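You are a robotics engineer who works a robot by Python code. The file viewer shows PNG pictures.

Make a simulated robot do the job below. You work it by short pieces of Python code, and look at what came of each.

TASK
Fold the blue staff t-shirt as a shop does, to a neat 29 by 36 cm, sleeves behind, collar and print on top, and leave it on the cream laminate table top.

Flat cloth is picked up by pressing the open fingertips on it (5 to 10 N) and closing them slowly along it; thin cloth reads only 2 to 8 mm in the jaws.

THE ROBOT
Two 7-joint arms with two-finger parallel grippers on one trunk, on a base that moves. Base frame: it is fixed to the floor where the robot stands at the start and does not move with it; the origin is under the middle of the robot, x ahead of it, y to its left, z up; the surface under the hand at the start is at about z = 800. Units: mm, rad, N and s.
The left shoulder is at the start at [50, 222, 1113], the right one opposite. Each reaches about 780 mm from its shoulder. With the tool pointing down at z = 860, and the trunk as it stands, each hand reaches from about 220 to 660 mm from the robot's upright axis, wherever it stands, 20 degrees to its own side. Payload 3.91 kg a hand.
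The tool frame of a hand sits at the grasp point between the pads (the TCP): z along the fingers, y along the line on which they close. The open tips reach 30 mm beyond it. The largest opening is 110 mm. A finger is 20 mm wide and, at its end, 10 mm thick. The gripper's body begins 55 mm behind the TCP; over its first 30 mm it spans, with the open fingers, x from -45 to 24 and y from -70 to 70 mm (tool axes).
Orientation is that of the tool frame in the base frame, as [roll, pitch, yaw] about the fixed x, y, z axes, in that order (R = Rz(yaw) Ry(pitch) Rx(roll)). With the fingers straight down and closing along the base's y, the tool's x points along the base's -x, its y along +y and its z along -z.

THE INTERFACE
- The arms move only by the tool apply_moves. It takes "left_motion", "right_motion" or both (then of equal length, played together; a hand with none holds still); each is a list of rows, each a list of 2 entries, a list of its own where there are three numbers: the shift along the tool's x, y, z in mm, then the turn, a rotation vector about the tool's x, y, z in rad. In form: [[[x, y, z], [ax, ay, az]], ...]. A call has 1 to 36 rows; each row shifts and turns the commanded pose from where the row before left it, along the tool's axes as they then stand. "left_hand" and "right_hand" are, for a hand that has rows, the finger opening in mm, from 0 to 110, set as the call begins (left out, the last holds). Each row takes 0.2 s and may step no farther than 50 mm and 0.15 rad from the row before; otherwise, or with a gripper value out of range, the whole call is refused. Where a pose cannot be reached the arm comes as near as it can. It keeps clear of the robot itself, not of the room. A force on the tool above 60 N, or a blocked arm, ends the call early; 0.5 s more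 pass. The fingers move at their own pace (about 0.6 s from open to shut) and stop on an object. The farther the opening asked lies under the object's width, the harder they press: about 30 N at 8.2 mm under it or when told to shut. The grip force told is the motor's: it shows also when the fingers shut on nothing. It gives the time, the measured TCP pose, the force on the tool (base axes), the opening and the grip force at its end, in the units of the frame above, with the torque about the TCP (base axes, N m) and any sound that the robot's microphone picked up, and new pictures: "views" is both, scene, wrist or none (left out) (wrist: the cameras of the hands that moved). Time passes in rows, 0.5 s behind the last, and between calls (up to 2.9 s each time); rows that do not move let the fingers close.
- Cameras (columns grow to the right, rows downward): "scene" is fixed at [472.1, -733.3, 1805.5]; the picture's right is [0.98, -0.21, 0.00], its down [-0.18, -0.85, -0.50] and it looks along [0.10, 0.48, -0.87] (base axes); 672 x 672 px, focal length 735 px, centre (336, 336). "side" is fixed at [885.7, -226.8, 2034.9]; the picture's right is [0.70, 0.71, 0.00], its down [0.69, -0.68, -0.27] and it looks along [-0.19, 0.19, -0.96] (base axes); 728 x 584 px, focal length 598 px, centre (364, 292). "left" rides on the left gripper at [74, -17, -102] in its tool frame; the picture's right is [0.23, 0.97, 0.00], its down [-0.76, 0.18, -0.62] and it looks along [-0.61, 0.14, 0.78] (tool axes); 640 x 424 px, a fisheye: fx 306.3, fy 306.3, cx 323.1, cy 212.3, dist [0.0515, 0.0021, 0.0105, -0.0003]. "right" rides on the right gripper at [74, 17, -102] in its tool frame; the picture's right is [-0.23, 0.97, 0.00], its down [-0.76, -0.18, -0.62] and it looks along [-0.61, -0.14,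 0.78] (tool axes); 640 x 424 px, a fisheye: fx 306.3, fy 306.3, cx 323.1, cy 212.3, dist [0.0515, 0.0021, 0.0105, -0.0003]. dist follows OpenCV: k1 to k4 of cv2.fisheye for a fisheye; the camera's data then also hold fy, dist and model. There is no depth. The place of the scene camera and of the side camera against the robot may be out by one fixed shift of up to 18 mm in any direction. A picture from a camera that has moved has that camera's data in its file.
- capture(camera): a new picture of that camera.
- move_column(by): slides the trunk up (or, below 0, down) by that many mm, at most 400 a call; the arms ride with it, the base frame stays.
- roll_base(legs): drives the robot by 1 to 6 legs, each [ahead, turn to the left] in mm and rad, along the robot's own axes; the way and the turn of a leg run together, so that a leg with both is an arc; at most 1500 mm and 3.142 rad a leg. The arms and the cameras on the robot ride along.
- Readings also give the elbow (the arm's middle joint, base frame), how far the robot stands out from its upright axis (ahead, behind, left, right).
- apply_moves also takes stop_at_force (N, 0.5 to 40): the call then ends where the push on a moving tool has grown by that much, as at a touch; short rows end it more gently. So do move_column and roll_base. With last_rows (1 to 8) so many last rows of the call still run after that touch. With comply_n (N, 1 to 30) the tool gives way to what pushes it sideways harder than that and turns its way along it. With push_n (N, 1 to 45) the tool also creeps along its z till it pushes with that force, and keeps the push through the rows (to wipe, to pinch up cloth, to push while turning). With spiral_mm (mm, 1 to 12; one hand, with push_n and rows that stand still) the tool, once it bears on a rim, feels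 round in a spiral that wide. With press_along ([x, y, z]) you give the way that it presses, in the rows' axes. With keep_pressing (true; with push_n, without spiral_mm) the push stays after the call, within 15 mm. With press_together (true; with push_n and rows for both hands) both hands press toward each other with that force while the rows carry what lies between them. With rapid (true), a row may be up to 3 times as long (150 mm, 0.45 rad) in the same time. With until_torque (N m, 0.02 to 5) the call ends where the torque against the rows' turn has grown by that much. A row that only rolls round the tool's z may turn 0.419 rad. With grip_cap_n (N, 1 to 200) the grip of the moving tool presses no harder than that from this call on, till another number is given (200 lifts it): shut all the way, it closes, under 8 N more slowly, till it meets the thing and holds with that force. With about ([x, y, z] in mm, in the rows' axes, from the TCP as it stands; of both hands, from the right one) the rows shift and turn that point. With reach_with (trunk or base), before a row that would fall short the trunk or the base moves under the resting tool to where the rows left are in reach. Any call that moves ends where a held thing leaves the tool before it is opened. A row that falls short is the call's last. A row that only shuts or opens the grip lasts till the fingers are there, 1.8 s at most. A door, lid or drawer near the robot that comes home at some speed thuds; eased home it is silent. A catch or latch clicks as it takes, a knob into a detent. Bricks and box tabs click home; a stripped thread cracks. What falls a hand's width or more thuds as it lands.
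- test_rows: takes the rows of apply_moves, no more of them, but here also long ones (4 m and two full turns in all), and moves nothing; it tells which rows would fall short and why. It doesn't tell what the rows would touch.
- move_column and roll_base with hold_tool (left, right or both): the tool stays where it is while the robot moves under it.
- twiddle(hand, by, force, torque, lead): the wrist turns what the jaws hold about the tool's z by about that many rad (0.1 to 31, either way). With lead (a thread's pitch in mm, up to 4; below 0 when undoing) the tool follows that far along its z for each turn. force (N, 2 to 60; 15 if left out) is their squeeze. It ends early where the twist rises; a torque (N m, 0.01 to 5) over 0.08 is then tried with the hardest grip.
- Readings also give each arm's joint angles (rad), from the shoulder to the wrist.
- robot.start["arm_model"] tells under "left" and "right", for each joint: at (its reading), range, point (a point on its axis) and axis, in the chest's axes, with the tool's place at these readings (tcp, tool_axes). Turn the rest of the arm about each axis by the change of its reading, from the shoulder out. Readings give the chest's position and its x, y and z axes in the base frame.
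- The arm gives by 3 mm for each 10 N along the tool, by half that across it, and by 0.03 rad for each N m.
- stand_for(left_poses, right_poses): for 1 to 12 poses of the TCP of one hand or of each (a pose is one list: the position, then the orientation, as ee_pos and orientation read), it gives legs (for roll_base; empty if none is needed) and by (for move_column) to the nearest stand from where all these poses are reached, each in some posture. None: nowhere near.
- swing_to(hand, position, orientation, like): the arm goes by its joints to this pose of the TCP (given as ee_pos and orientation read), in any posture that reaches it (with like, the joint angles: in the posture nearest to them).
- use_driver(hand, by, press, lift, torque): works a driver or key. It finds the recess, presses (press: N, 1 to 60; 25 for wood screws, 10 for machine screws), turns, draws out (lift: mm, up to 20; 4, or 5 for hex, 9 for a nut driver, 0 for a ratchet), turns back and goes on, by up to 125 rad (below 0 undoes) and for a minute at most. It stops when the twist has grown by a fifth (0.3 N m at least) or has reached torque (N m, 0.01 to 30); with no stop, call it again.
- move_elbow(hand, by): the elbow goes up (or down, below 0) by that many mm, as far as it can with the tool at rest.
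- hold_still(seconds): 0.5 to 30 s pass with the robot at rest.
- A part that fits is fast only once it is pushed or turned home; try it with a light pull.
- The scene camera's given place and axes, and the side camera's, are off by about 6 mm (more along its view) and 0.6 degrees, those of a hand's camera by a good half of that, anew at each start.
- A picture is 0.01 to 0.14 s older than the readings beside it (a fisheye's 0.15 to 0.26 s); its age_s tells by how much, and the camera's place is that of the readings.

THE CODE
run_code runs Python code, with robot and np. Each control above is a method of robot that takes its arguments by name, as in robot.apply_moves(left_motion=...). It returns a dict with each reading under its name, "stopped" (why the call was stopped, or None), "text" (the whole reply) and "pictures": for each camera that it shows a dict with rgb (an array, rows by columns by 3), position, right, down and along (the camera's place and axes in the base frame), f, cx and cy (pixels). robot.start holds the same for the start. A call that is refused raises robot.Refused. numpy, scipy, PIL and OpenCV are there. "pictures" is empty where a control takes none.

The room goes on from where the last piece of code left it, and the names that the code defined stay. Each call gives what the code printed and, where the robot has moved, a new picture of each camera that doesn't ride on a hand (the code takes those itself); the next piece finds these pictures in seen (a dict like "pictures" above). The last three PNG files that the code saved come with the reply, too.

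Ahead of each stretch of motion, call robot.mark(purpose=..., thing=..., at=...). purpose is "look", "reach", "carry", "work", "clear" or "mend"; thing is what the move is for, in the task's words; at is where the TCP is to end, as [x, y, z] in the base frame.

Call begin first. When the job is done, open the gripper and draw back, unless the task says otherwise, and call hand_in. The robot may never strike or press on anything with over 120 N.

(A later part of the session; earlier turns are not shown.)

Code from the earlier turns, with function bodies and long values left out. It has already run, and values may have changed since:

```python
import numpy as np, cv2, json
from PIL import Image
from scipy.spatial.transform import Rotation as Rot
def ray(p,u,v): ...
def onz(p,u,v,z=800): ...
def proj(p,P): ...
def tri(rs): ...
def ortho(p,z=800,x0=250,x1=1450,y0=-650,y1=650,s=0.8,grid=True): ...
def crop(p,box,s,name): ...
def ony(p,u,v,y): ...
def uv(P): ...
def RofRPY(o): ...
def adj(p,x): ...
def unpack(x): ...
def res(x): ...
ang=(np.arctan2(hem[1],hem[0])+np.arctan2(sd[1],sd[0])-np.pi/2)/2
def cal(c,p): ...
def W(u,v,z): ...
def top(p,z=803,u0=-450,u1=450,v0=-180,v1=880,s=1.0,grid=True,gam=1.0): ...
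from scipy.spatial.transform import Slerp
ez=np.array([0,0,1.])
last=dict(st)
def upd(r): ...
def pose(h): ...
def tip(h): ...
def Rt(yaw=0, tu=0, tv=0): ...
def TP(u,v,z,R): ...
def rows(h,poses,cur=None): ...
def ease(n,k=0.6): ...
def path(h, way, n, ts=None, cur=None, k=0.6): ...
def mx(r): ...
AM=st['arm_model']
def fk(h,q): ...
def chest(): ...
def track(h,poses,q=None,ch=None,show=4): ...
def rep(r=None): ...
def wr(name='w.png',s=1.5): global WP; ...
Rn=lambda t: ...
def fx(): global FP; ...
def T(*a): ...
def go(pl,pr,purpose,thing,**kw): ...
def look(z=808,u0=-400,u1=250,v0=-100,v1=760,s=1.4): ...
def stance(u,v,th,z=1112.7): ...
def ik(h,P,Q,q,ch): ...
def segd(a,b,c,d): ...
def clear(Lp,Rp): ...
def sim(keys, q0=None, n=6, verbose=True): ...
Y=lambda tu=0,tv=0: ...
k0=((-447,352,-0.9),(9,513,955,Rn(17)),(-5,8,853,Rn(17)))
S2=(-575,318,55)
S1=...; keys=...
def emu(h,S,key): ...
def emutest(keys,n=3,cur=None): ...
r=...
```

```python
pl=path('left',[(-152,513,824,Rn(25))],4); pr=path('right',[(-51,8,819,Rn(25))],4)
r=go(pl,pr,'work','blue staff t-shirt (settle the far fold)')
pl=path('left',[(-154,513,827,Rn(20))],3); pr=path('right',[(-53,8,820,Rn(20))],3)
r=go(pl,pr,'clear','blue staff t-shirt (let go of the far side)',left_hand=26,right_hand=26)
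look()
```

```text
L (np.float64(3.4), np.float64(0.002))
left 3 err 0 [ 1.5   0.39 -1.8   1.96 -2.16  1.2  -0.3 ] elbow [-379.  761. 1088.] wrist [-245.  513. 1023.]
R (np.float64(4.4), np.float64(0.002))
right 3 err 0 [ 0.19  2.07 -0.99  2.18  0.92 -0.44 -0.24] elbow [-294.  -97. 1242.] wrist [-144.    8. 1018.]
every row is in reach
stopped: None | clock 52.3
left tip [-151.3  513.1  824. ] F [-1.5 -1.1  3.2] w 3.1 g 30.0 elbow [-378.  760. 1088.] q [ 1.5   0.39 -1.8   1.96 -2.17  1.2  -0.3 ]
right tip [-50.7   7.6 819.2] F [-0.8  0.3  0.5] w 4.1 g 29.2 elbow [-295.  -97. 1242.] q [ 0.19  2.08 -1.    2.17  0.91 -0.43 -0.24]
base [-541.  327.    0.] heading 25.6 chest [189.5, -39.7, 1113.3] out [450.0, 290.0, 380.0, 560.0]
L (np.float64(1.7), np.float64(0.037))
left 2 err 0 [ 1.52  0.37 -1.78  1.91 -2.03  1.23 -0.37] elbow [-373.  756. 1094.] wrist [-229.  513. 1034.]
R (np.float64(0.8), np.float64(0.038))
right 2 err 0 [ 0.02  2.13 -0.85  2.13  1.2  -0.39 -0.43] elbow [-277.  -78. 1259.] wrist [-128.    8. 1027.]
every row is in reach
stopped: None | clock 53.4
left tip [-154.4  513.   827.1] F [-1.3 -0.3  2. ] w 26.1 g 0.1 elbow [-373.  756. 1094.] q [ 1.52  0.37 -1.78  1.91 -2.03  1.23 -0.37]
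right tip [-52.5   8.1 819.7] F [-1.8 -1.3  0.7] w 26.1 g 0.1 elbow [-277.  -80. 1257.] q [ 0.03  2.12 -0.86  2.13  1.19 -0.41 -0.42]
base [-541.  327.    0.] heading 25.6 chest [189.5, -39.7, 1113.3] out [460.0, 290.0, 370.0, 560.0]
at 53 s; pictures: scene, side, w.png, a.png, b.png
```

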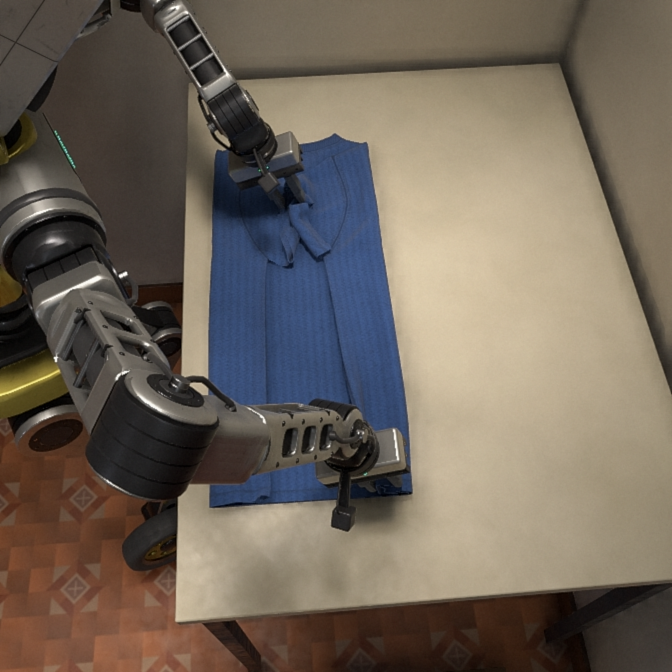

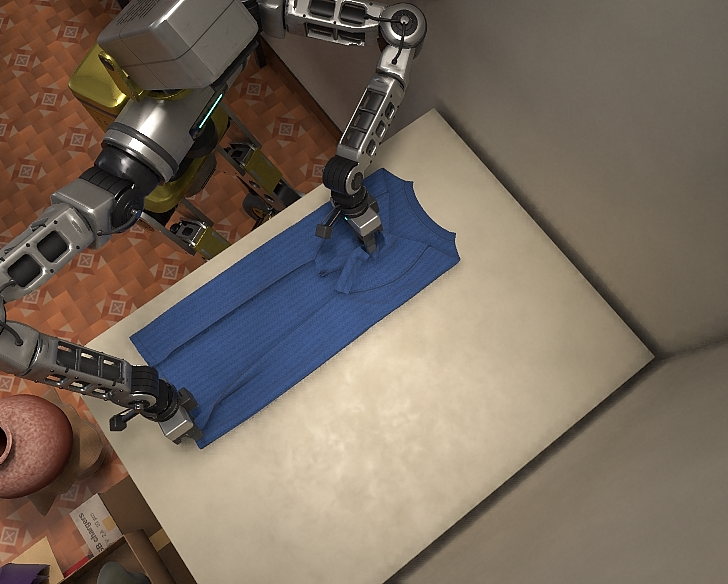

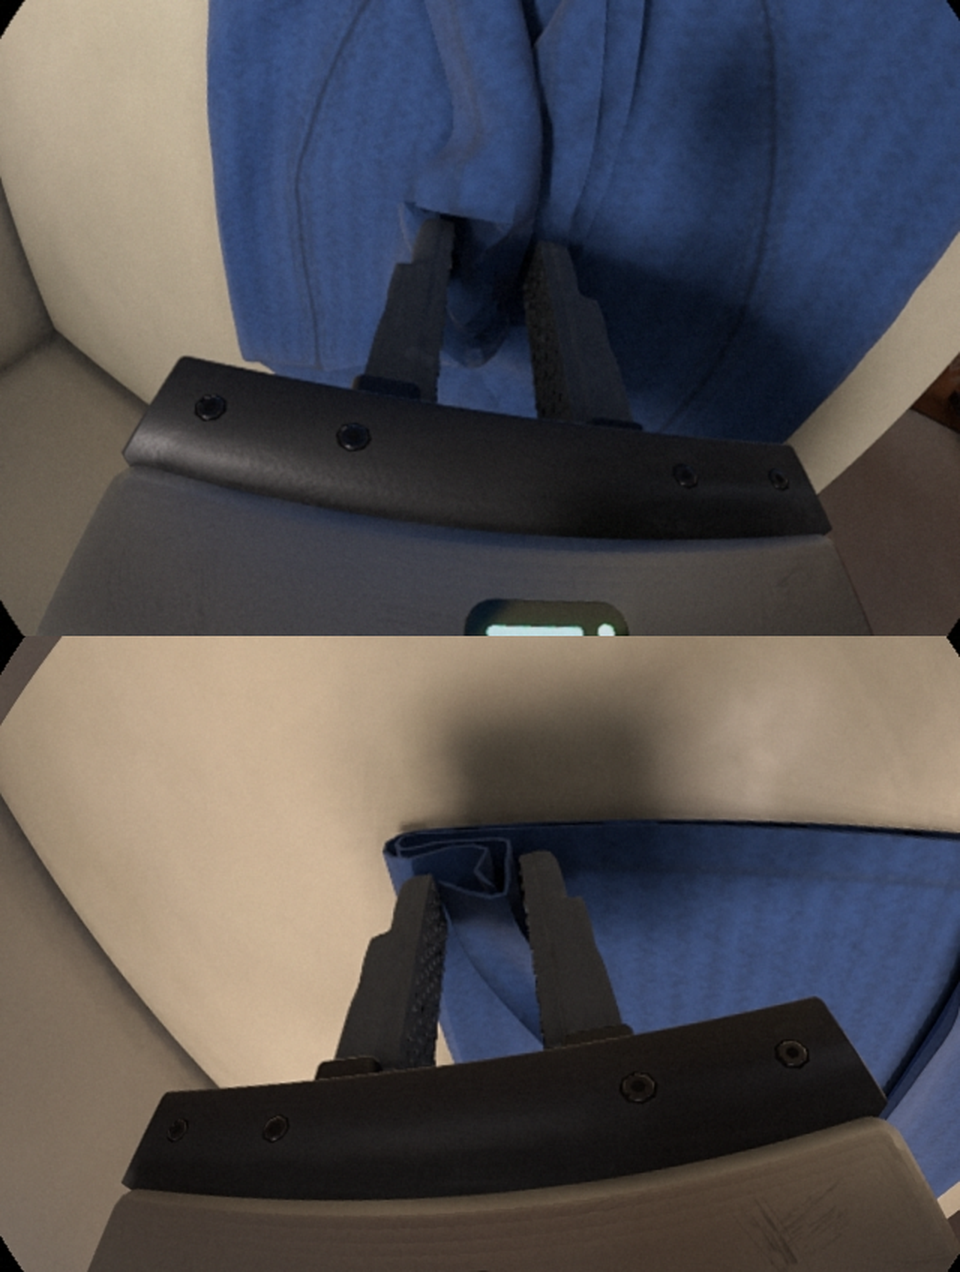

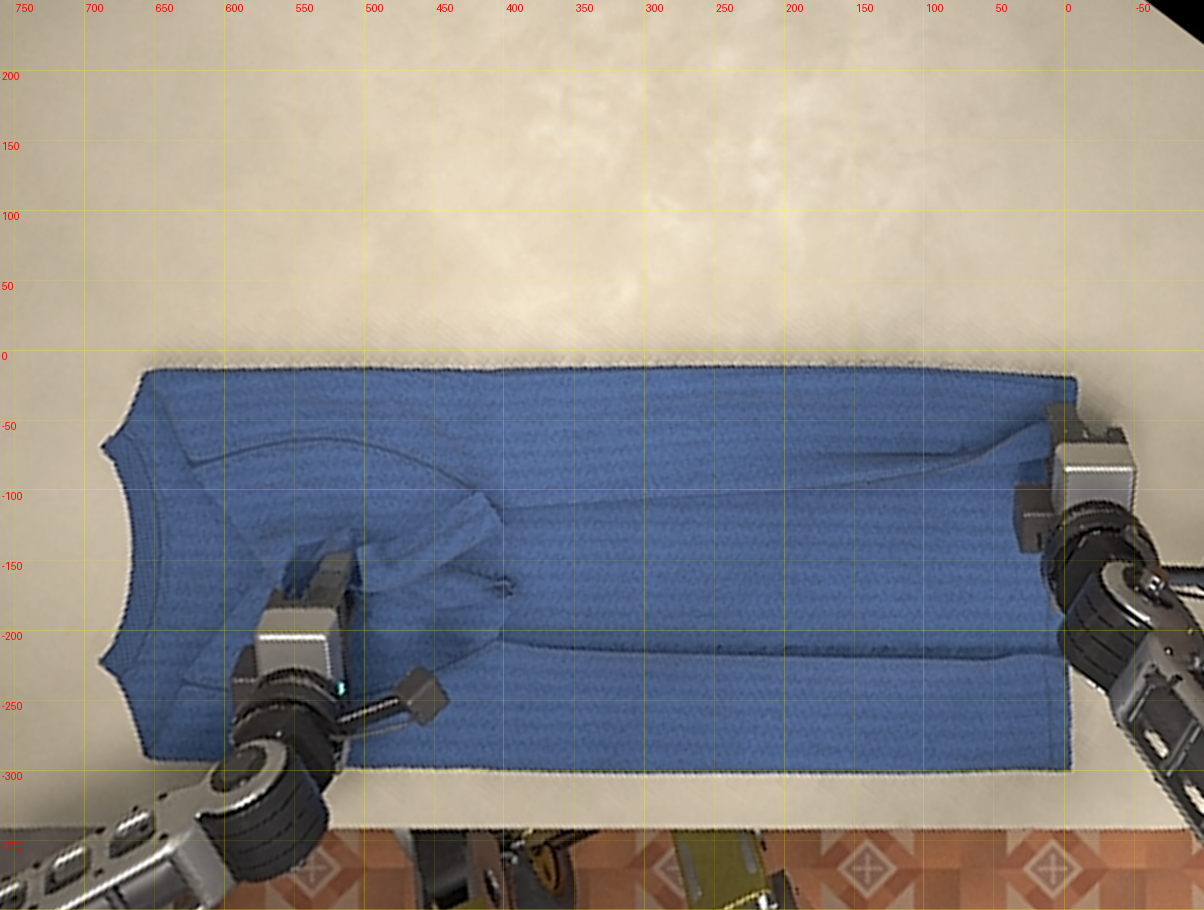

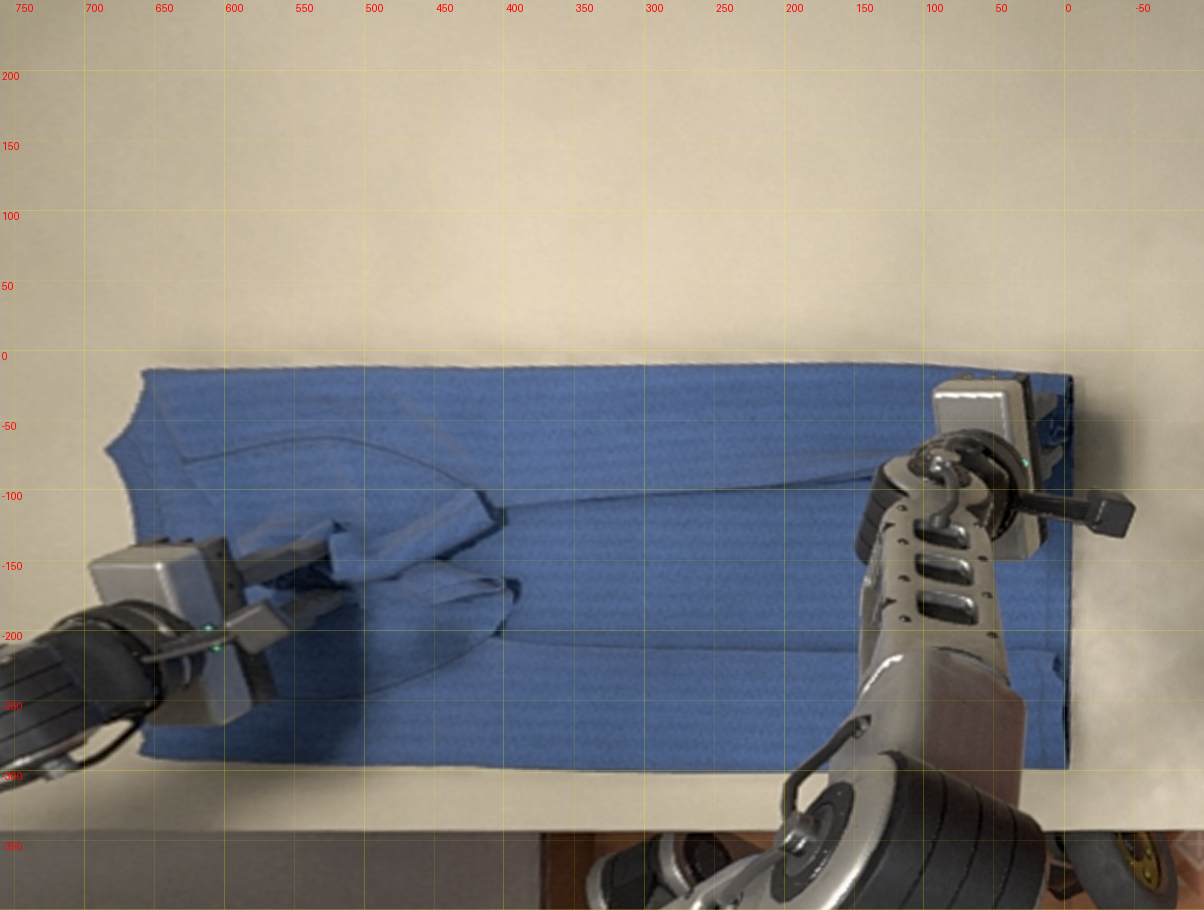

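```python
ts=[.2,.7,1]
pl=path('left',[(-158,513,820,Rn(2)),(-235,516,818,Rn(0)),(-252,535,865,Rn(0))],18,ts=ts,k=0.2)
pr=path('right',[(-57,8,814,Rn(2)),(-130,8,812,Rn(0)),(-140,25,865,Rn(0))],18,ts=ts,k=0.2)
r=go(pl,pr,'work','blue staff t-shirt (smooth out the far cuff and hem corner)')
look()
```

```text
L (np.float64(12.4), np.float64(0.083))
left 6 err 0 [ 1.52  0.29 -1.75  1.71 -1.67  1.37 -0.58] elbow [-357.  737. 1094.] wrist [-185.  513. 1039.]
left 13 err 0 [ 1.54  0.42 -1.77  1.97 -1.69  1.39 -0.45] elbow [-383.  766. 1099.] wrist [-242.  520. 1045.]
left 17 err 0 [ 1.61  0.49 -1.71  2.04 -1.59  1.45 -0.47] elbow [-399.  781. 1121.] wrist [-252.  535. 1085.]
R (np.float64(12.7), np.float64(0.083))
right 6 err 0 [-0.11  2.1  -0.67  1.98  1.89 -0.67 -1.03] elbow [-257.  -73. 1250.] wrist [ -84.    7. 1033.]
right 13 err 0 [-0.04  2.22 -0.83  2.17  1.86 -0.55 -0.97] elbow [-274.  -61. 1282.] wrist [-134.   12. 1040.]
right 17 err 0 [ 0.09  2.34 -0.82  2.25  1.99 -0.65 -1.03] elbow [-304.  -52. 1310.] wrist [-140.   25. 1085.]
every row is in reach
stopped: None | clock 57.4
left tip [-251.7  535.8  865.2] F [-2.1 -1.1  0.6] w 26.1 g 0.0 elbow [-400.  782. 1123.] q [ 1.62  0.5  -1.72  2.05 -1.59  1.44 -0.47]
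right tip [-141.4   25.   864.8] F [-0.4 -2.2  0. ] w 26.1 g 0.2 elbow [-306.  -54. 1309.] q [ 0.1   2.34 -0.83  2.25  2.   -0.65 -1.04]
base [-541.  327.    0.] heading 25.6 chest [189.6, -39.9, 1112.8] out [410.0, 290.0, 410.0, 530.0]
at 57 s; pictures: scene, side, w.png, a.png, b.png
```

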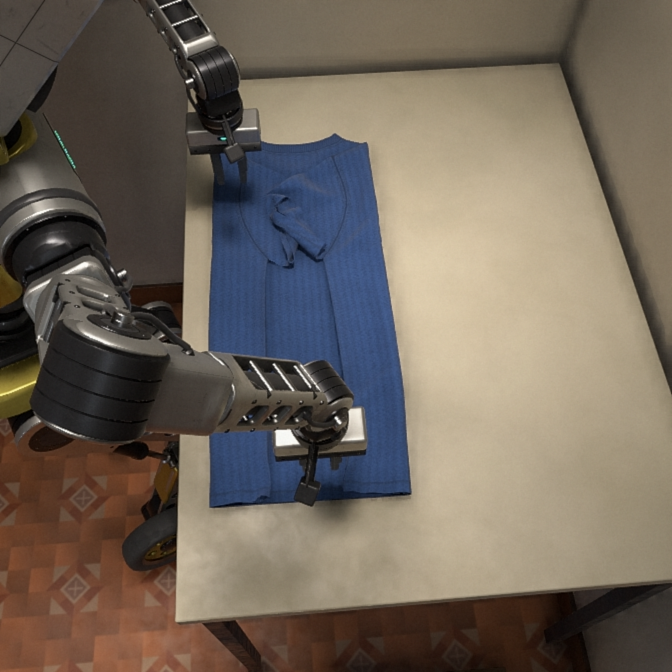

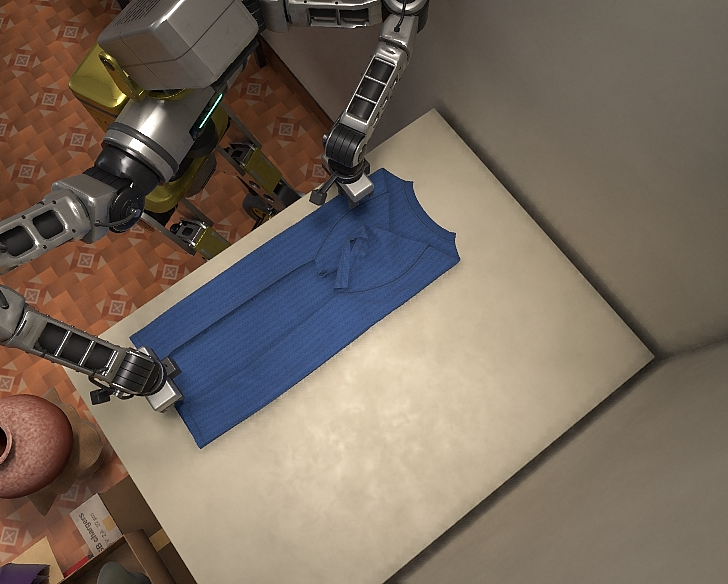

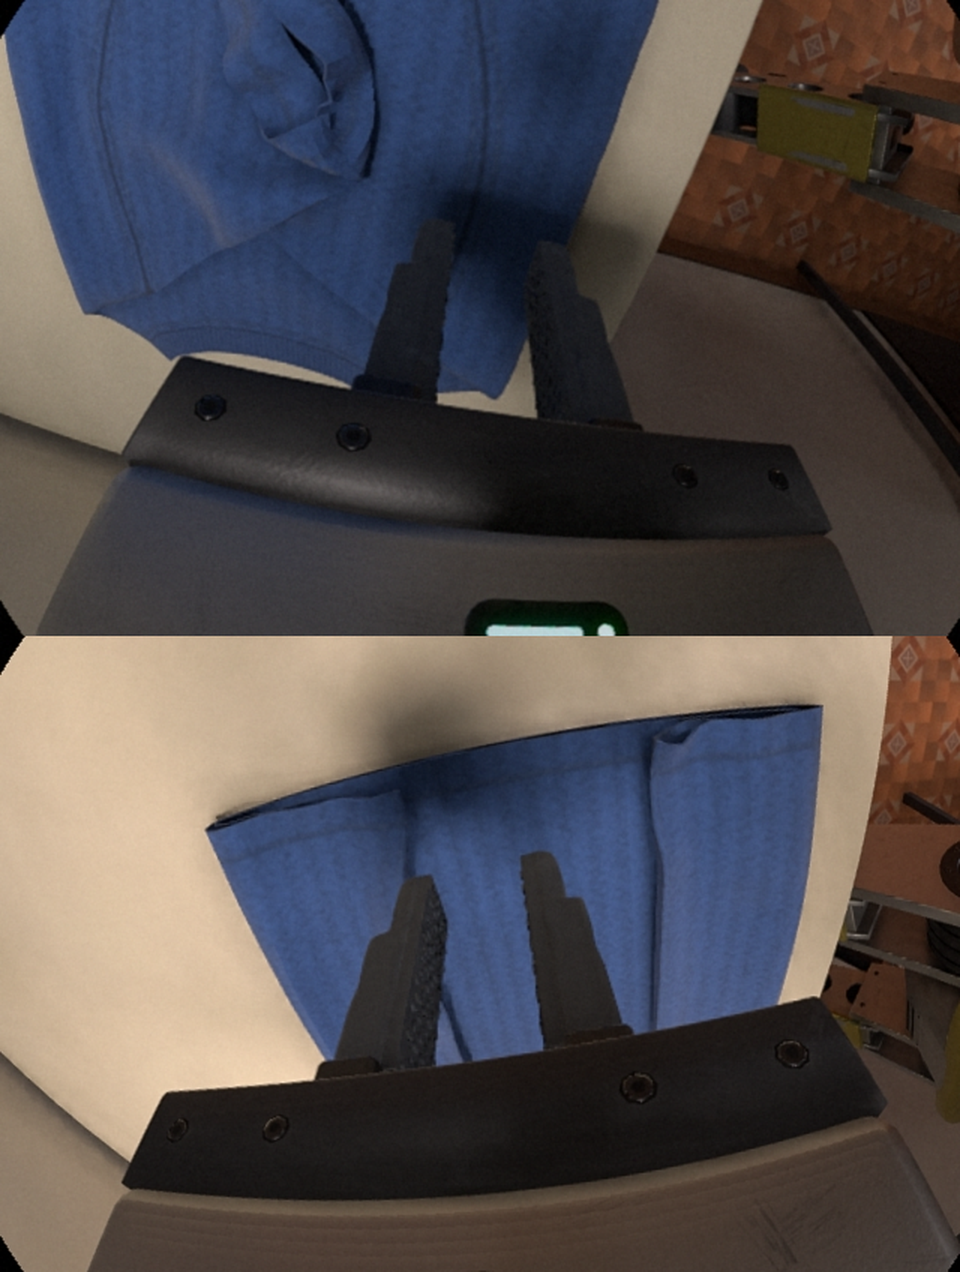

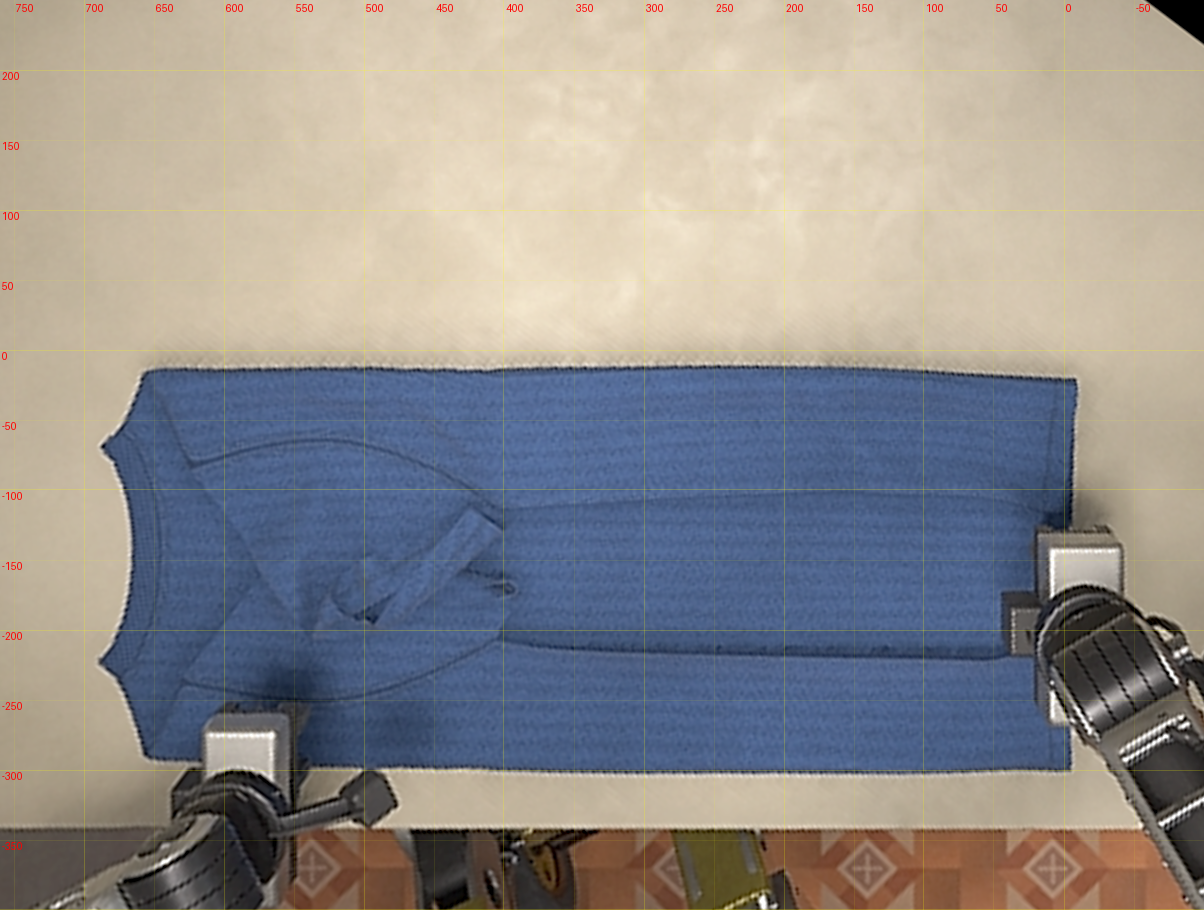

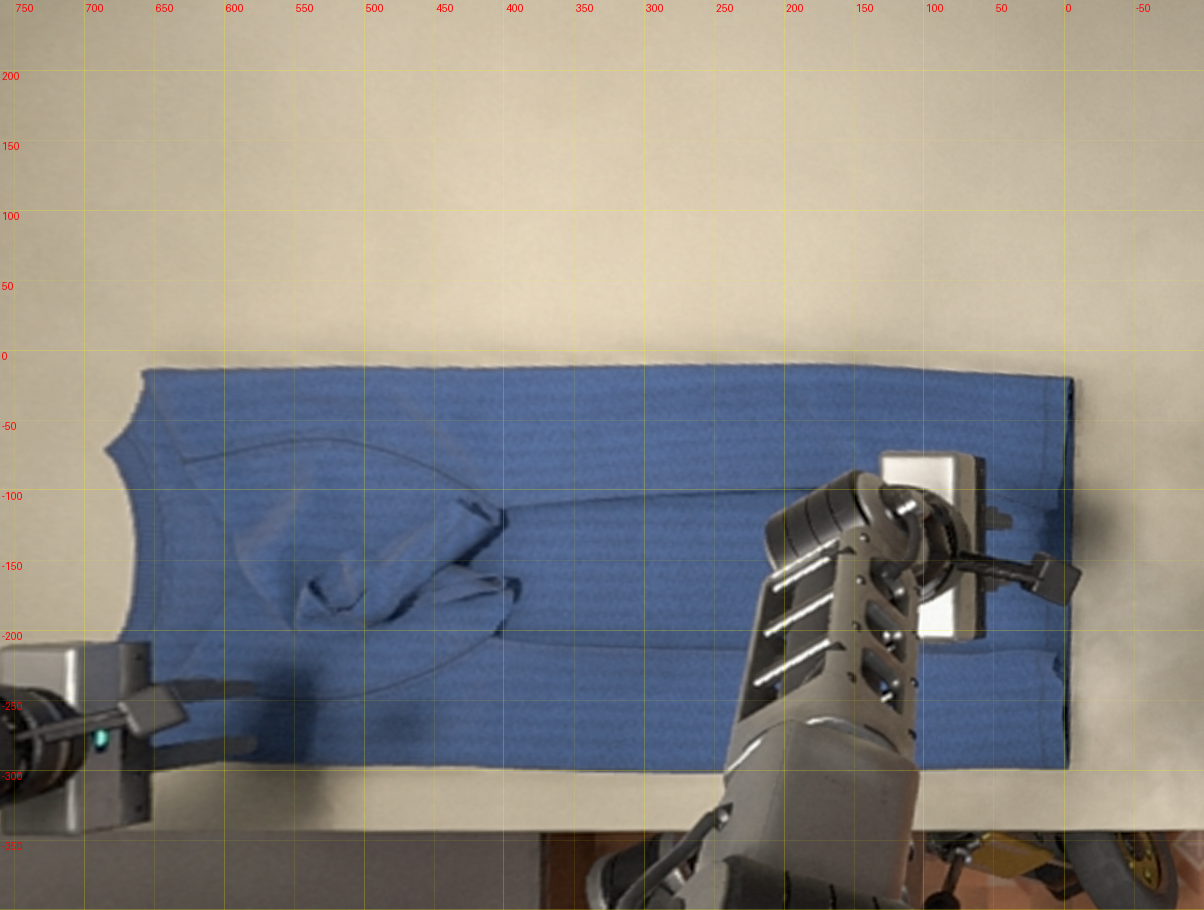

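```python
kw=dict(z=810,u0=-320,u1=20,v0=370,v1=710,s=3,gam=.7)
def enh(im):
    a=np.array(im).astype(float); g=a[...,2]; m=cv2.GaussianBlur(g,(0,0),25)
    return Image.fromarray(np.clip(a*(1+1.5*(g-m)/np.maximum(m,30))[...,None],0,255).astype(np.uint8))
enh(top(FP['side'],**kw)).save('a.png'); enh(top(FP['scene'],**kw)).save('b.png'); enh(top(WP['left'],**kw)).save('c.png')
```

```text
at 57 s; pictures: a.png, b.png, c.png
```

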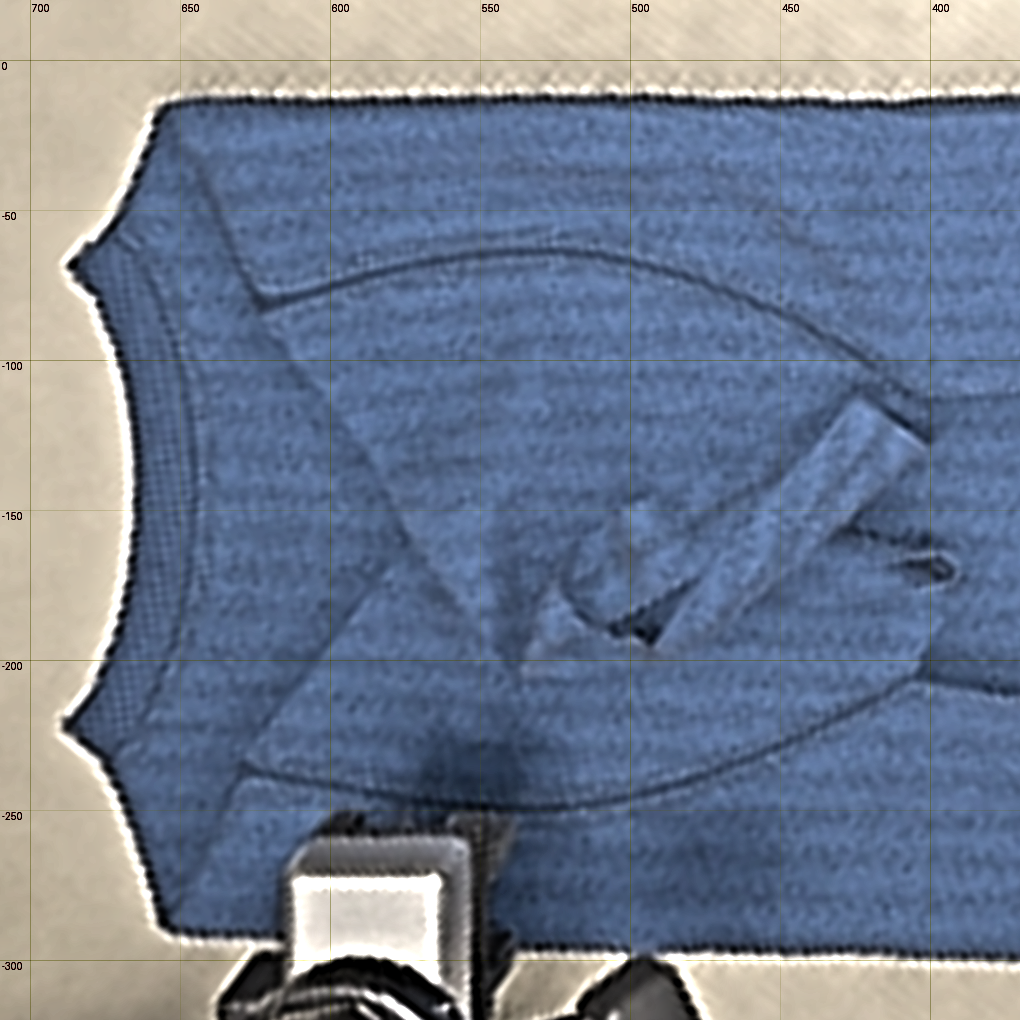

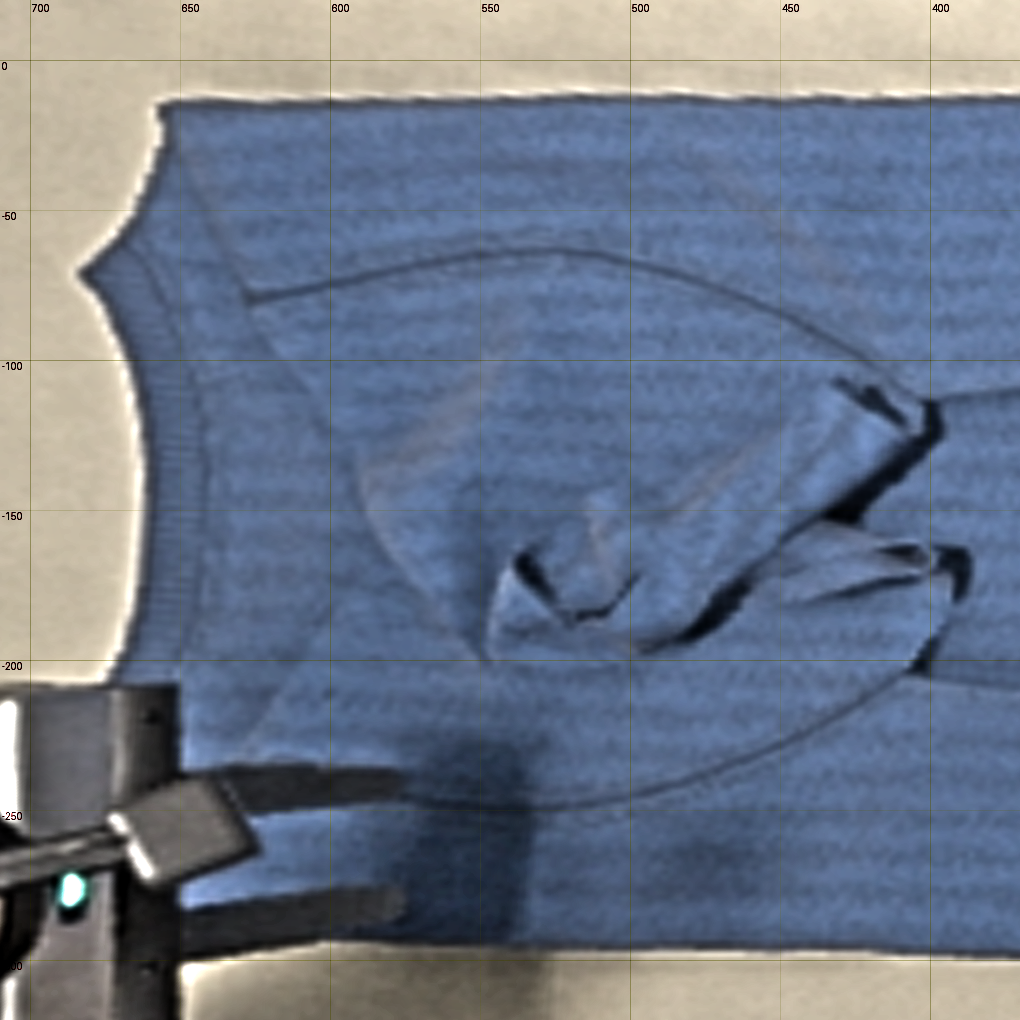

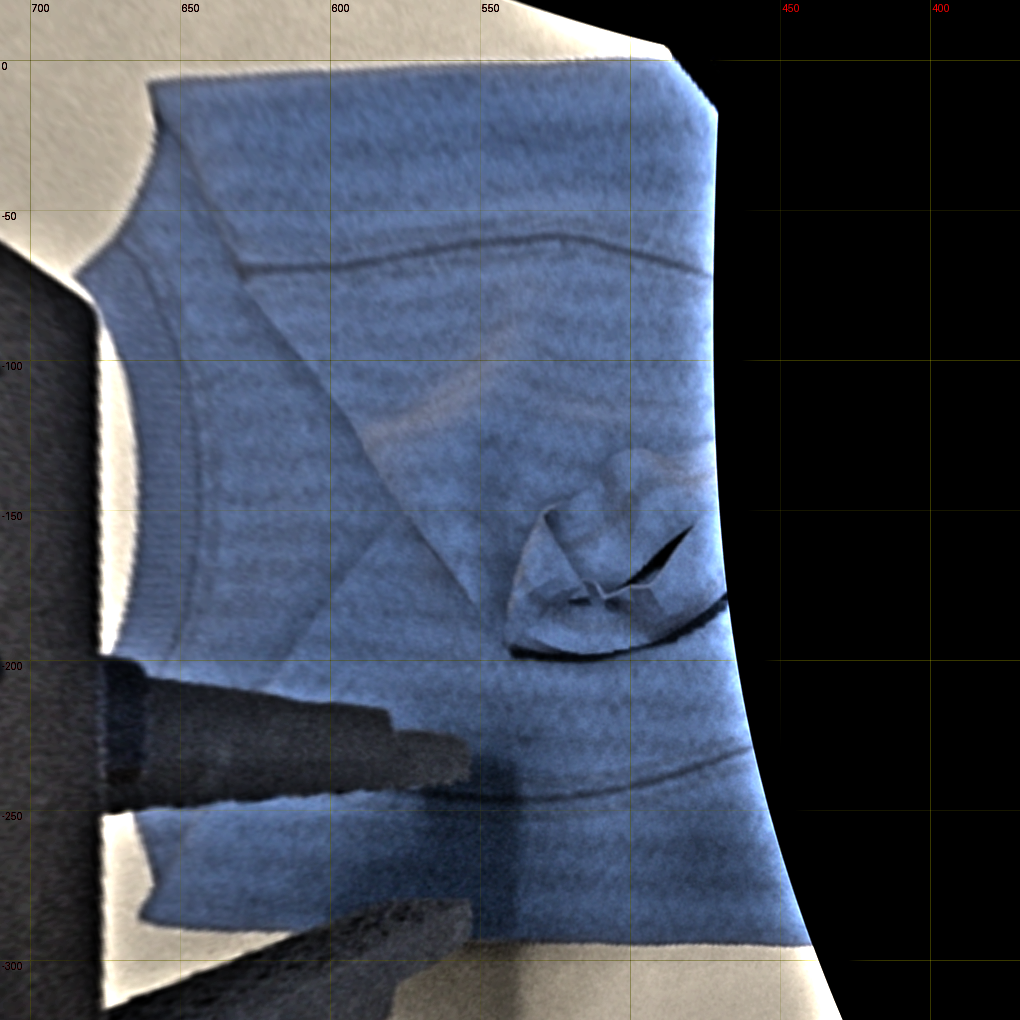

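```python
Sn=(-541,327,25.6); S2=(-573,301,52)
uN,uF=-251,-46
def ikglobal(h,key,S,seeds):
    out=[]
    for q in seeds:
        q,e,pp=ik(h,*TP(*key),q,stance(*S)); q,e,pp=ik(h,*TP(*key),q,stance(*S)); out.append((q,e,pp))
    return out
# left with the tool held during the base arc; right rides along
kL=(*tip('left'),pose('left')[1])
ql=np.array(last['left_joint angles'])
for t in np.linspace(0,1,6): ql,e,pp=ik('left',*TP(*kL),ql,stance(*(np.array(Sn)*(1-t)+np.array(S2)*t)))
print('left after arc',ql.round(2),e)
qr0=np.array(last['right_joint angles']); ch=stance(*S2)
for tgt in [(uF,620,890,Y()),(-50,450,900,Y()),(-50,450,900,Rt(0))]:
  for seed in ([1.5,0.4,1.7,1.0,1.5,-1.4,-1.0],[1.0,0.6,1.2,1.0,1.9,-1.2,-1.0],[1.5,0.4,1.7,1.0,-1.5,1.4,1.0]):
    q,e,pp=ikglobal('right',tgt,S2,[seed])[0]
    print(tgt[:3],q.round(2),round(e,1),'elbow',uv(ch[0]+ch[1]@pp[1]).round())
    tr=[]
    for t in np.linspace(0,1,7):
        p,R,pp,ax=fk('right',qr0*(1-t)+q*t); tr.append(uv(ch[0]+ch[1]@(p+30*R[:,2])).round().astype(int).tolist())
    print('    ',tr)
```

```text
left after arc [ 1.58 -0.08 -1.67  1.43 -1.54  1.46 -0.97] 0.019023899809601737
(-46, 620, 890) [ 1.52 -0.32  2.52  0.08  2.81 -1.96 -2.1 ] 319.7 elbow [-257.  479. 1081.]
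     [[-81, 205, 864], [13, 415, 1037], [39, 391, 1307], [76, 177, 1380], [150, 87, 1191], [150, 292, 979], [-43, 598, 954]]
(-46, 620, 890) [ 1.17  0.34 -0.68  1.06  0.82 -1.95 -1.84] 0.0 elbow [-134.  362. 1015.]
     [[-81, 205, 864], [-31, 243, 841], [12, 296, 821], [40, 367, 809], [43, 453, 813], [15, 542, 840], [-46, 620, 890]]
(-46, 620, 890) [ 1.98 -0.33  2.52  1.06  0.77  1.16  0.55] 0.5 elbow [-269.  468. 1212.]
     [[-81, 205, 864], [14, 481, 1134], [-34, 320, 1525], [-29, -99, 1484], [111, -163, 1088], [165, 225, 845], [-46, 620, 890]]
(-50, 450, 900) [ 2.23 -0.35  2.43  1.77  0.96  0.96 -0.04] 0.0 elbow [-294.  443. 1275.]
     [[-81, 205, 864], [-42, 491, 1119], [-152, 359, 1505], [-212, -61, 1502], [-81, -204, 1141], [49, 92, 891], [-50, 450, 900]]
(-50, 450, 900) [ 0.94  0.95 -0.7   1.77  1.27 -1.95 -1.63] 0.0 elbow [ -85.  182. 1018.]
     [[-81, 205, 864], [-76, 229, 849], [-67, 262, 839], [-57, 302, 837], [-48, 349, 845], [-45, 400, 866], [-50, 450, 900]]
(-50, 450, 900) [ 2.28 -0.29  2.52  1.77  0.86  0.9   0.02] 0.0 elbow [-283.  430. 1289.]
     [[-81, 205, 864], [-40, 489, 1127], [-161, 347, 1514], [-233, -81, 1495], [-102, -219, 1120], [38, 87, 875], [-50, 450, 900]]
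(-50, 450, 900) [ 0.97  0.97 -0.75  1.77  1.3  -1.93  1.52] 0.1 elbow [ -83.  179. 1025.]
     [[-81, 205, 864], [-76, 228, 850], [-67, 260, 839], [-58, 300, 836], [-49, 348, 844], [-46, 399, 865], [-50, 450, 900]]
(-50, 450, 900) [ 0.94  0.95 -0.69  1.77  1.27 -1.96  1.51] 0.4 elbow [ -85.  182. 1017.]
     [[-81, 205, 864], [-76, 229, 849], [-67, 262, 839], [-57, 302, 837], [-48, 349, 845], [-45, 400, 866], [-50, 450, 900]]
(-50, 450, 900) [ 0.34 -0.35  1.14  2.46 -2.81  1.19  2.75] 428.9 elbow [-341.  374.  869.]
     [[-81, 205, 864], [-68, 440, 913], [-145, 550, 1116], [-206, 491, 1256], [-168, 439, 1278], [-17, 381, 1201], [43, 270, 948]]
at 57 s; pictures: none, as the robot has not moved
```

```python
rng=np.random.default_rng(0); lim=np.array(AM['right']['range'])
def sols(h,key,S,N=150):
    out=[]; ch=stance(*S)
    for i in range(N):
        q0=rng.uniform(lim[:,0]+.2,lim[:,1]-.2)
        q,e,pp=ik(h,*TP(*key),q0,ch)
        if e<1: out.append((q,uv(ch[0]+ch[1]@pp[1])))
    return out
so=sols('right',(uF,640,803,Y()),S2,250)
so.sort(key=lambda a:(np.sign(a[0][5]),a[0][2]))
for q,E in so[::max(1,len(so)//45)]: print(q.round(2),E.round())
```

```text
[ 1.75  0.23 -2.51  0.86  2.37 -1.07 -1.9 ] [-144.  398. 1147.]
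[ 1.68  0.3  -2.3   0.86  2.15 -1.15 -1.84] [-132.  386. 1132.]
[ 1.63  0.33 -2.15  0.86  2.   -1.2  -1.8 ] [-127.  380. 1120.]
[ 1.59  0.35 -2.04  0.86  1.9  -1.24 -1.79] [-123.  376. 1110.]
[ 1.58  0.36 -1.99  0.86  1.86 -1.26 -1.78] [-122.  374. 1106.]
[ 1.5   0.38 -1.81  0.86  1.7  -1.33 -1.77] [-120.  369. 1089.]
[ 1.46  0.39 -1.71  0.86  1.61 -1.37 -1.76] [-119.  366. 1080.]
[ 1.38  0.4  -1.51  0.86  1.44 -1.45 -1.76] [-120.  363. 1061.]
[ 1.36  0.39 -1.45  0.86  1.39 -1.47 -1.77] [-122.  363. 1055.]
[ 1.26  0.37 -1.19  0.86  1.18 -1.57 -1.8 ] [-129.  363. 1031.]
[ 1.24  0.36 -1.15  0.86  1.14 -1.59 -1.8 ] [-130.  364. 1027.]
[ 1.16  0.32 -0.93  0.86  0.94 -1.66 -1.85] [-141.  368. 1008.]
[ 1.1   0.27 -0.75  0.86  0.78 -1.72 -1.9 ] [-152.  373.  994.]
[ 1.07  0.24 -0.65  0.86  0.69 -1.75 -1.93] [-158.  376.  988.]
[ 1.07  0.22 -0.62  0.86  0.65 -1.76 -1.94] [-161.  378.  985.]
[ 1.04  0.18 -0.51  0.86  0.53 -1.79 -1.98] [-170.  383.  978.]
[ 0.98  0.   -0.08  0.86  0.07 -1.84 -2.17] [-208.  408.  965.]
[ 1.02 -0.22  0.43  0.86 -0.49 -1.8  -2.41] [-251.  442.  976.]
[ 1.06 -0.28  0.6   0.86 -0.66 -1.75 -2.47] [-263.  453.  986.]
[ 1.75 -0.29  2.52  0.86 -2.36 -1.08 -2.51] [-248.  475. 1148.]
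[ 1.75  0.23 -2.52  0.86 -0.76  1.07  1.24] [-144.  399. 1148.]
[ 1.75  0.23 -2.52  0.86 -0.76  1.07  1.24] [-144.  399. 1148.]
[ 1.74  0.23 -2.5   0.86 -0.78  1.08  1.24] [-143.  398. 1146.]
[ 1.72  0.26 -2.43  0.86 -0.86  1.1   1.27] [-139.  394. 1142.]
[ 1.69  0.29 -2.33  0.86 -0.96  1.13  1.3 ] [-134.  388. 1134.]
[ 1.61  0.35 -2.08  0.86 -1.21  1.23  1.35] [-124.  377. 1113.]
[ 1.57  0.36 -1.99  0.86 -1.29  1.26  1.36] [-122.  374. 1105.]
[ 1.54  0.37 -1.91  0.86 -1.35  1.29  1.37] [-121.  372. 1099.]
[ 1.5   0.38 -1.81  0.86 -1.44  1.33  1.38] [-120.  369. 1089.]
[ 1.46  0.39 -1.7   0.86 -1.54  1.38  1.38] [-119.  366. 1078.]
[ 1.37  0.39 -1.47  0.86 -1.73  1.46  1.37] [-121.  363. 1057.]
[ 1.31  0.38 -1.33  0.86 -1.84  1.52  1.36] [-124.  363. 1044.]
[ 1.21  0.35 -1.07  0.86 -2.06  1.61  1.32] [-134.  365. 1021.]
[ 1.19  0.34 -1.01  0.86 -2.12  1.64  1.31] [-137.  366. 1015.]
[ 1.17  0.32 -0.97  0.86 -2.16  1.65  1.3 ] [-139.  367. 1011.]
[ 1.15  0.31 -0.89  0.86 -2.23  1.67  1.28] [-143.  369. 1005.]
[ 1.1   0.27 -0.75  0.86 -2.36  1.72  1.24] [-152.  373.  994.]
[ 1.07  0.23 -0.63  0.86 -2.48  1.76  1.2 ] [-161.  377.  986.]
[ 1.05  0.21 -0.57  0.86 -2.54  1.77  1.18] [-165.  380.  982.]
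[ 1.03  0.16 -0.44  0.86 -2.67  1.8   1.13] [-175.  386.  975.]
[ 1.01  0.11 -0.31  0.86 -2.81  1.82  1.08] [-186.  393.  970.]
[ 1.01  0.11 -0.31  0.86 -2.81  1.82  1.08] [-187.  393.  970.]
[ 1.01  0.11 -0.31  0.86 -2.81  1.82  1.08] [-187.  393.  970.]
[ 1.   -0.15  0.28  0.86  2.81  1.82  0.8 ] [-240.  432.  970.]
[ 1.   -0.16  0.28  0.86  2.81  1.82  0.8 ] [-240.  432.  970.]
[ 1.03 -0.22  0.43  0.86  2.65  1.79  0.73] [-252.  443.  977.]
[ 1.05 -0.26  0.54  0.86  2.54  1.77  0.69] [-259.  449.  983.]
[ 1.1  -0.33  0.75  0.86  2.34  1.71  0.62] [-271.  461.  996.]
[ 1.11 -0.34  0.78  0.86  2.3   1.7   0.61] [-273.  463.  999.]
[ 1.12 -0.35  0.82  0.86  2.27  1.69  0.6 ] [-274.  464. 1001.]
[ 1.13 -0.35  0.83  0.86  2.26  1.69  0.6 ] [-275.  465. 1003.]
[ 1.13 -0.35  0.84  0.86  2.25  1.68  0.6 ] [-275.  465. 1003.]
[ 1.7  -0.34  2.34  0.86  0.96  1.13  0.58] [-260.  481. 1135.]
[ 1.71 -0.33  2.38  0.86  0.92  1.12  0.59] [-258.  480. 1137.]
[ 1.71 -0.33  2.4   0.86  0.9   1.12  0.59] [-256.  479. 1139.]
[ 1.72 -0.32  2.41  0.86  0.89  1.11  0.6 ] [-256.  479. 1140.]
[ 1.73 -0.3   2.47  0.86  0.83  1.09  0.61] [-251.  477. 1144.]
[ 1.74 -0.3   2.48  0.86  0.82  1.09  0.62] [-251.  476. 1144.]
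[ 1.74 -0.3   2.48  0.86  0.81  1.09  0.62] [-250.  476. 1145.]
[ 1.74 -0.29  2.51  0.86  0.78  1.08  0.63] [-248.  475. 1147.]
[ 1.75 -0.29  2.52  0.86  0.78  1.08  0.63] [-248.  475. 1147.]
[ 1.75 -0.29  2.52  0.86  0.78  1.08  0.63] [-248.  475. 1147.]
[ 1.75 -0.29  2.52  0.86  0.78  1.08  0.63] [-248.  475. 1147.]
at 57 s; pictures: none, as the robot has not moved
```

```python
ch=stance(*S2)
for tgt in [(uF,630,870,Y()),(-50,560,900,Y()),(-50,450,900,Y())]:
  for seed in ([1.5,0.38,-1.81,0.86,1.7,-1.33,-1.77],[1.75,0.4,-2.1,1.2,1.9,-1.2,-1.7],[1.3,0.6,-1.3,1.2,1.4,-1.5,-1.7]):
    q,e,pp=ikglobal('right',tgt,S2,[seed])[0]
    print(tgt[:3],q.round(2),round(e,1),'elbow',uv(ch[0]+ch[1]@pp[1]).round())
    tr=[]
    for t in np.linspace(0,1,7):
        p,R,pp,ax=fk('right',qr0*(1-t)+q*t); tr.append(uv(ch[0]+ch[1]@(p+30*R[:,2])).round().astype(int).tolist())
    print('    ',tr)
qr,e,pp=ikglobal('right',(uF,630,870,Y()),S2,[[1.5,0.38,-1.81,0.86,1.7,-1.33,-1.77]])[0]
def KK(S,v,z,tv,tu=0,du=0): return (S,(uN+du,v,z,Y(tu,tv)),(uF+du,v,z,Y(tu,tv)))
S3=(-573,301,20)
keys=[(S2,kL,(uF,630,870,Y())),KK(S2,640,803,0),KK(S2,690,900,15),KK(S2,745,1085,30),KK(S2,640,1100,30),KK(S2,590,1090,25),
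      KK(S3,590,1090,25),KK(S3,450,960,22),KK(S3,300,835,20),KK(S3,290,825,0),KK(S3,230,825,0)]
sim(keys,(ql,qr));
```

```text
(-46, 630, 870) [ 1.63  0.46 -1.79  0.99  1.72 -1.44 -1.72] 0.2 elbow [-107.  350. 1125.]
     [[-81, 205, 864], [-50, 224, 824], [-39, 276, 777], [-40, 359, 746], [-46, 455, 747], [-48, 549, 787], [-46, 630, 870]]
(-46, 630, 870) [ 1.76  0.41 -2.09  0.99  1.97 -1.31 -1.75] 0.2 elbow [-115.  357. 1156.]
     [[-81, 205, 864], [-59, 224, 818], [-59, 281, 764], [-70, 368, 731], [-78, 463, 733], [-69, 551, 776], [-46, 630, 870]]
(-46, 630, 870) [ 1.42  0.46 -1.34  0.99  1.37 -1.63 -1.72] 0.2 elbow [-109.  348. 1076.]
     [[-81, 205, 864], [-40, 228, 832], [-14, 277, 794], [-3, 353, 767], [-5, 448, 767], [-20, 546, 801], [-46, 630, 870]]
(-50, 560, 900) [ 1.74  0.73 -1.81  1.38  1.72 -1.47 -1.6 ] 0.0 elbow [ -79.  274. 1147.]
     [[-81, 205, 864], [-66, 224, 834], [-62, 273, 802], [-65, 344, 784], [-68, 424, 792], [-63, 498, 829], [-50, 560, 900]]
(-50, 560, 900) [ 1.93  0.66 -2.15  1.38  1.93 -1.3  -1.65] 0.0 elbow [ -90.  283. 1190.]
     [[-81, 205, 864], [-73, 226, 828], [-79, 283, 791], [-92, 362, 772], [-98, 442, 782], [-86, 509, 821], [-50, 560, 900]]
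(-50, 560, 900) [ 1.42  0.72 -1.3   1.38  1.43 -1.71 -1.6 ] 0.2 elbow [ -79.  275. 1082.]
     [[-81, 205, 864], [-59, 227, 840], [-45, 269, 815], [-36, 332, 800], [-34, 408, 806], [-38, 488, 839], [-50, 560, 900]]
(-50, 450, 900) [ 1.88  1.09 -1.94  1.77  1.69 -1.45 -1.59] 0.0 elbow [ -74.  164. 1153.]
     [[-81, 205, 864], [-79, 217, 844], [-85, 253, 822], [-91, 307, 811], [-91, 363, 818], [-78, 413, 846], [-50, 450, 900]]
(-50, 450, 900) [ 2.17  0.99 -2.34  1.77  1.84 -1.27 -1.62] 0.2 elbow [ -83.  174. 1199.]
     [[-81, 205, 864], [-86, 220, 838], [-101, 268, 810], [-116, 332, 799], [-120, 391, 809], [-100, 432, 839], [-50, 450, 900]]
(-50, 450, 900) [ 1.31  1.09 -1.22  1.77  1.48 -1.72 -1.58] 0.0 elbow [ -73.  165. 1080.]
     [[-81, 205, 864], [-75, 221, 850], [-71, 250, 836], [-66, 292, 829], [-60, 342, 835], [-54, 397, 858], [-50, 450, 900]]
(-573, 301, 52) (-251, 640, 803) err [0. 0.] clr [186, 297] maxElv 704 
   L [ 1.48  0.03 -1.75  1.23 -1.6   1.37  0.3 ] [-526.  704. 1082.] 
   R [ 1.5   0.38 -1.81  0.86  1.7  -1.33 -1.76] [-120.  368. 1089.]
(-573, 301, 52) (-251, 690, 900) err [0. 0.] clr [199, 303] maxElv 707 
   L [ 1.7   0.04 -1.75  1.29 -1.64  1.52  0.35] [-528.  705. 1148.] 
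   R [ 1.64  0.45 -1.71  0.98  1.72 -1.25 -1.73] [-108.  351. 1128.]
(-573, 301, 52) (-251, 745, 1085) err [0. 0.] clr [195, 300] maxElv 703 
   L [ 2.02 -0.01 -1.69  1.11 -1.63  1.75  0.13] [-535.  676. 1240.] 
   R [ 1.86  0.33 -1.56  0.73  1.81 -1.34 -1.82] [-135.  372. 1195.]
(-573, 301, 52) (-251, 640, 1100) err [1. 1.] clr [198, 293] maxElv 672 
   L [ 2.09 -0.13 -1.61  1.23 -1.53  1.86  0.37] [-516.  642. 1258.] 
   R [ 1.94  0.74 -1.56  1.3   1.81 -1.37 -1.64] [ -86.  260. 1196.]
(-573, 301, 52) (-251, 590, 1090) err [0. 0.] clr [203, 289] maxElv 640 
   L [ 2.08 -0.18 -1.55  1.25 -1.46  1.87  0.47] [-505.  631. 1255.] 
   R [ 1.97  0.85 -1.58  1.43  1.82 -1.46 -1.62] [ -81.  227. 1194.]
(-573, 301, 20) (-251, 590, 1090) err [0. 0.] clr [154, 280] maxElv 719 
   L [ 2.19  0.49 -1.7   1.81 -1.28  1.96  0.88] [-434.  719. 1267.] 
   R [ 1.89 -0.29 -1.49  0.21  1.93 -1.53 -2.23] [-237.  298. 1203.]
(-573, 301, 20) (-251, 450, 960) err [0. 0.] clr [176, 280] maxElv 709 
   L [ 1.97  0.11 -1.77  1.83 -1.32  1.7   1.3 ] [-347.  633. 1225.] 
   R [ 1.71  0.44 -1.61  1.35  1.81 -1.25 -1.9 ] [-154.  100. 1149.]
(-573, 301, 20) (-251, 300, 835) err [0. 0.] clr [181, 238] maxElv 611 
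   L [ 1.46 -0.35 -1.72  1.43 -1.7   1.79  1.44] [-306.  506. 1079.] 
   R [ 1.51  0.87 -1.72  1.65  1.68 -1.06 -2.06] [-183.  -23. 1098.]
(-573, 301, 20) (-251, 290, 825) err [0. 0.] clr [182, 240] maxElv 572 
   L [ 1.38 -0.12 -1.63  1.64 -1.77  1.55  1.42] [-313.  572. 1055.] 
   R [ 1.6   0.67 -1.83  1.54  1.6  -1.33 -1.92] [-161.   34. 1114.]
(-573, 301, 20) (-251, 230, 825) err [0. 0.] clr [182, 238] maxElv 562 
   L [ 1.36 -0.32 -1.63  1.45 -1.77  1.55  1.43] [-310.  512. 1055.] 
   R [ 1.61  0.85 -1.85  1.65  1.58 -1.32 -2.  ] [-179.  -16. 1116.]
at 57 s; pictures: none, as the robot has not moved
```

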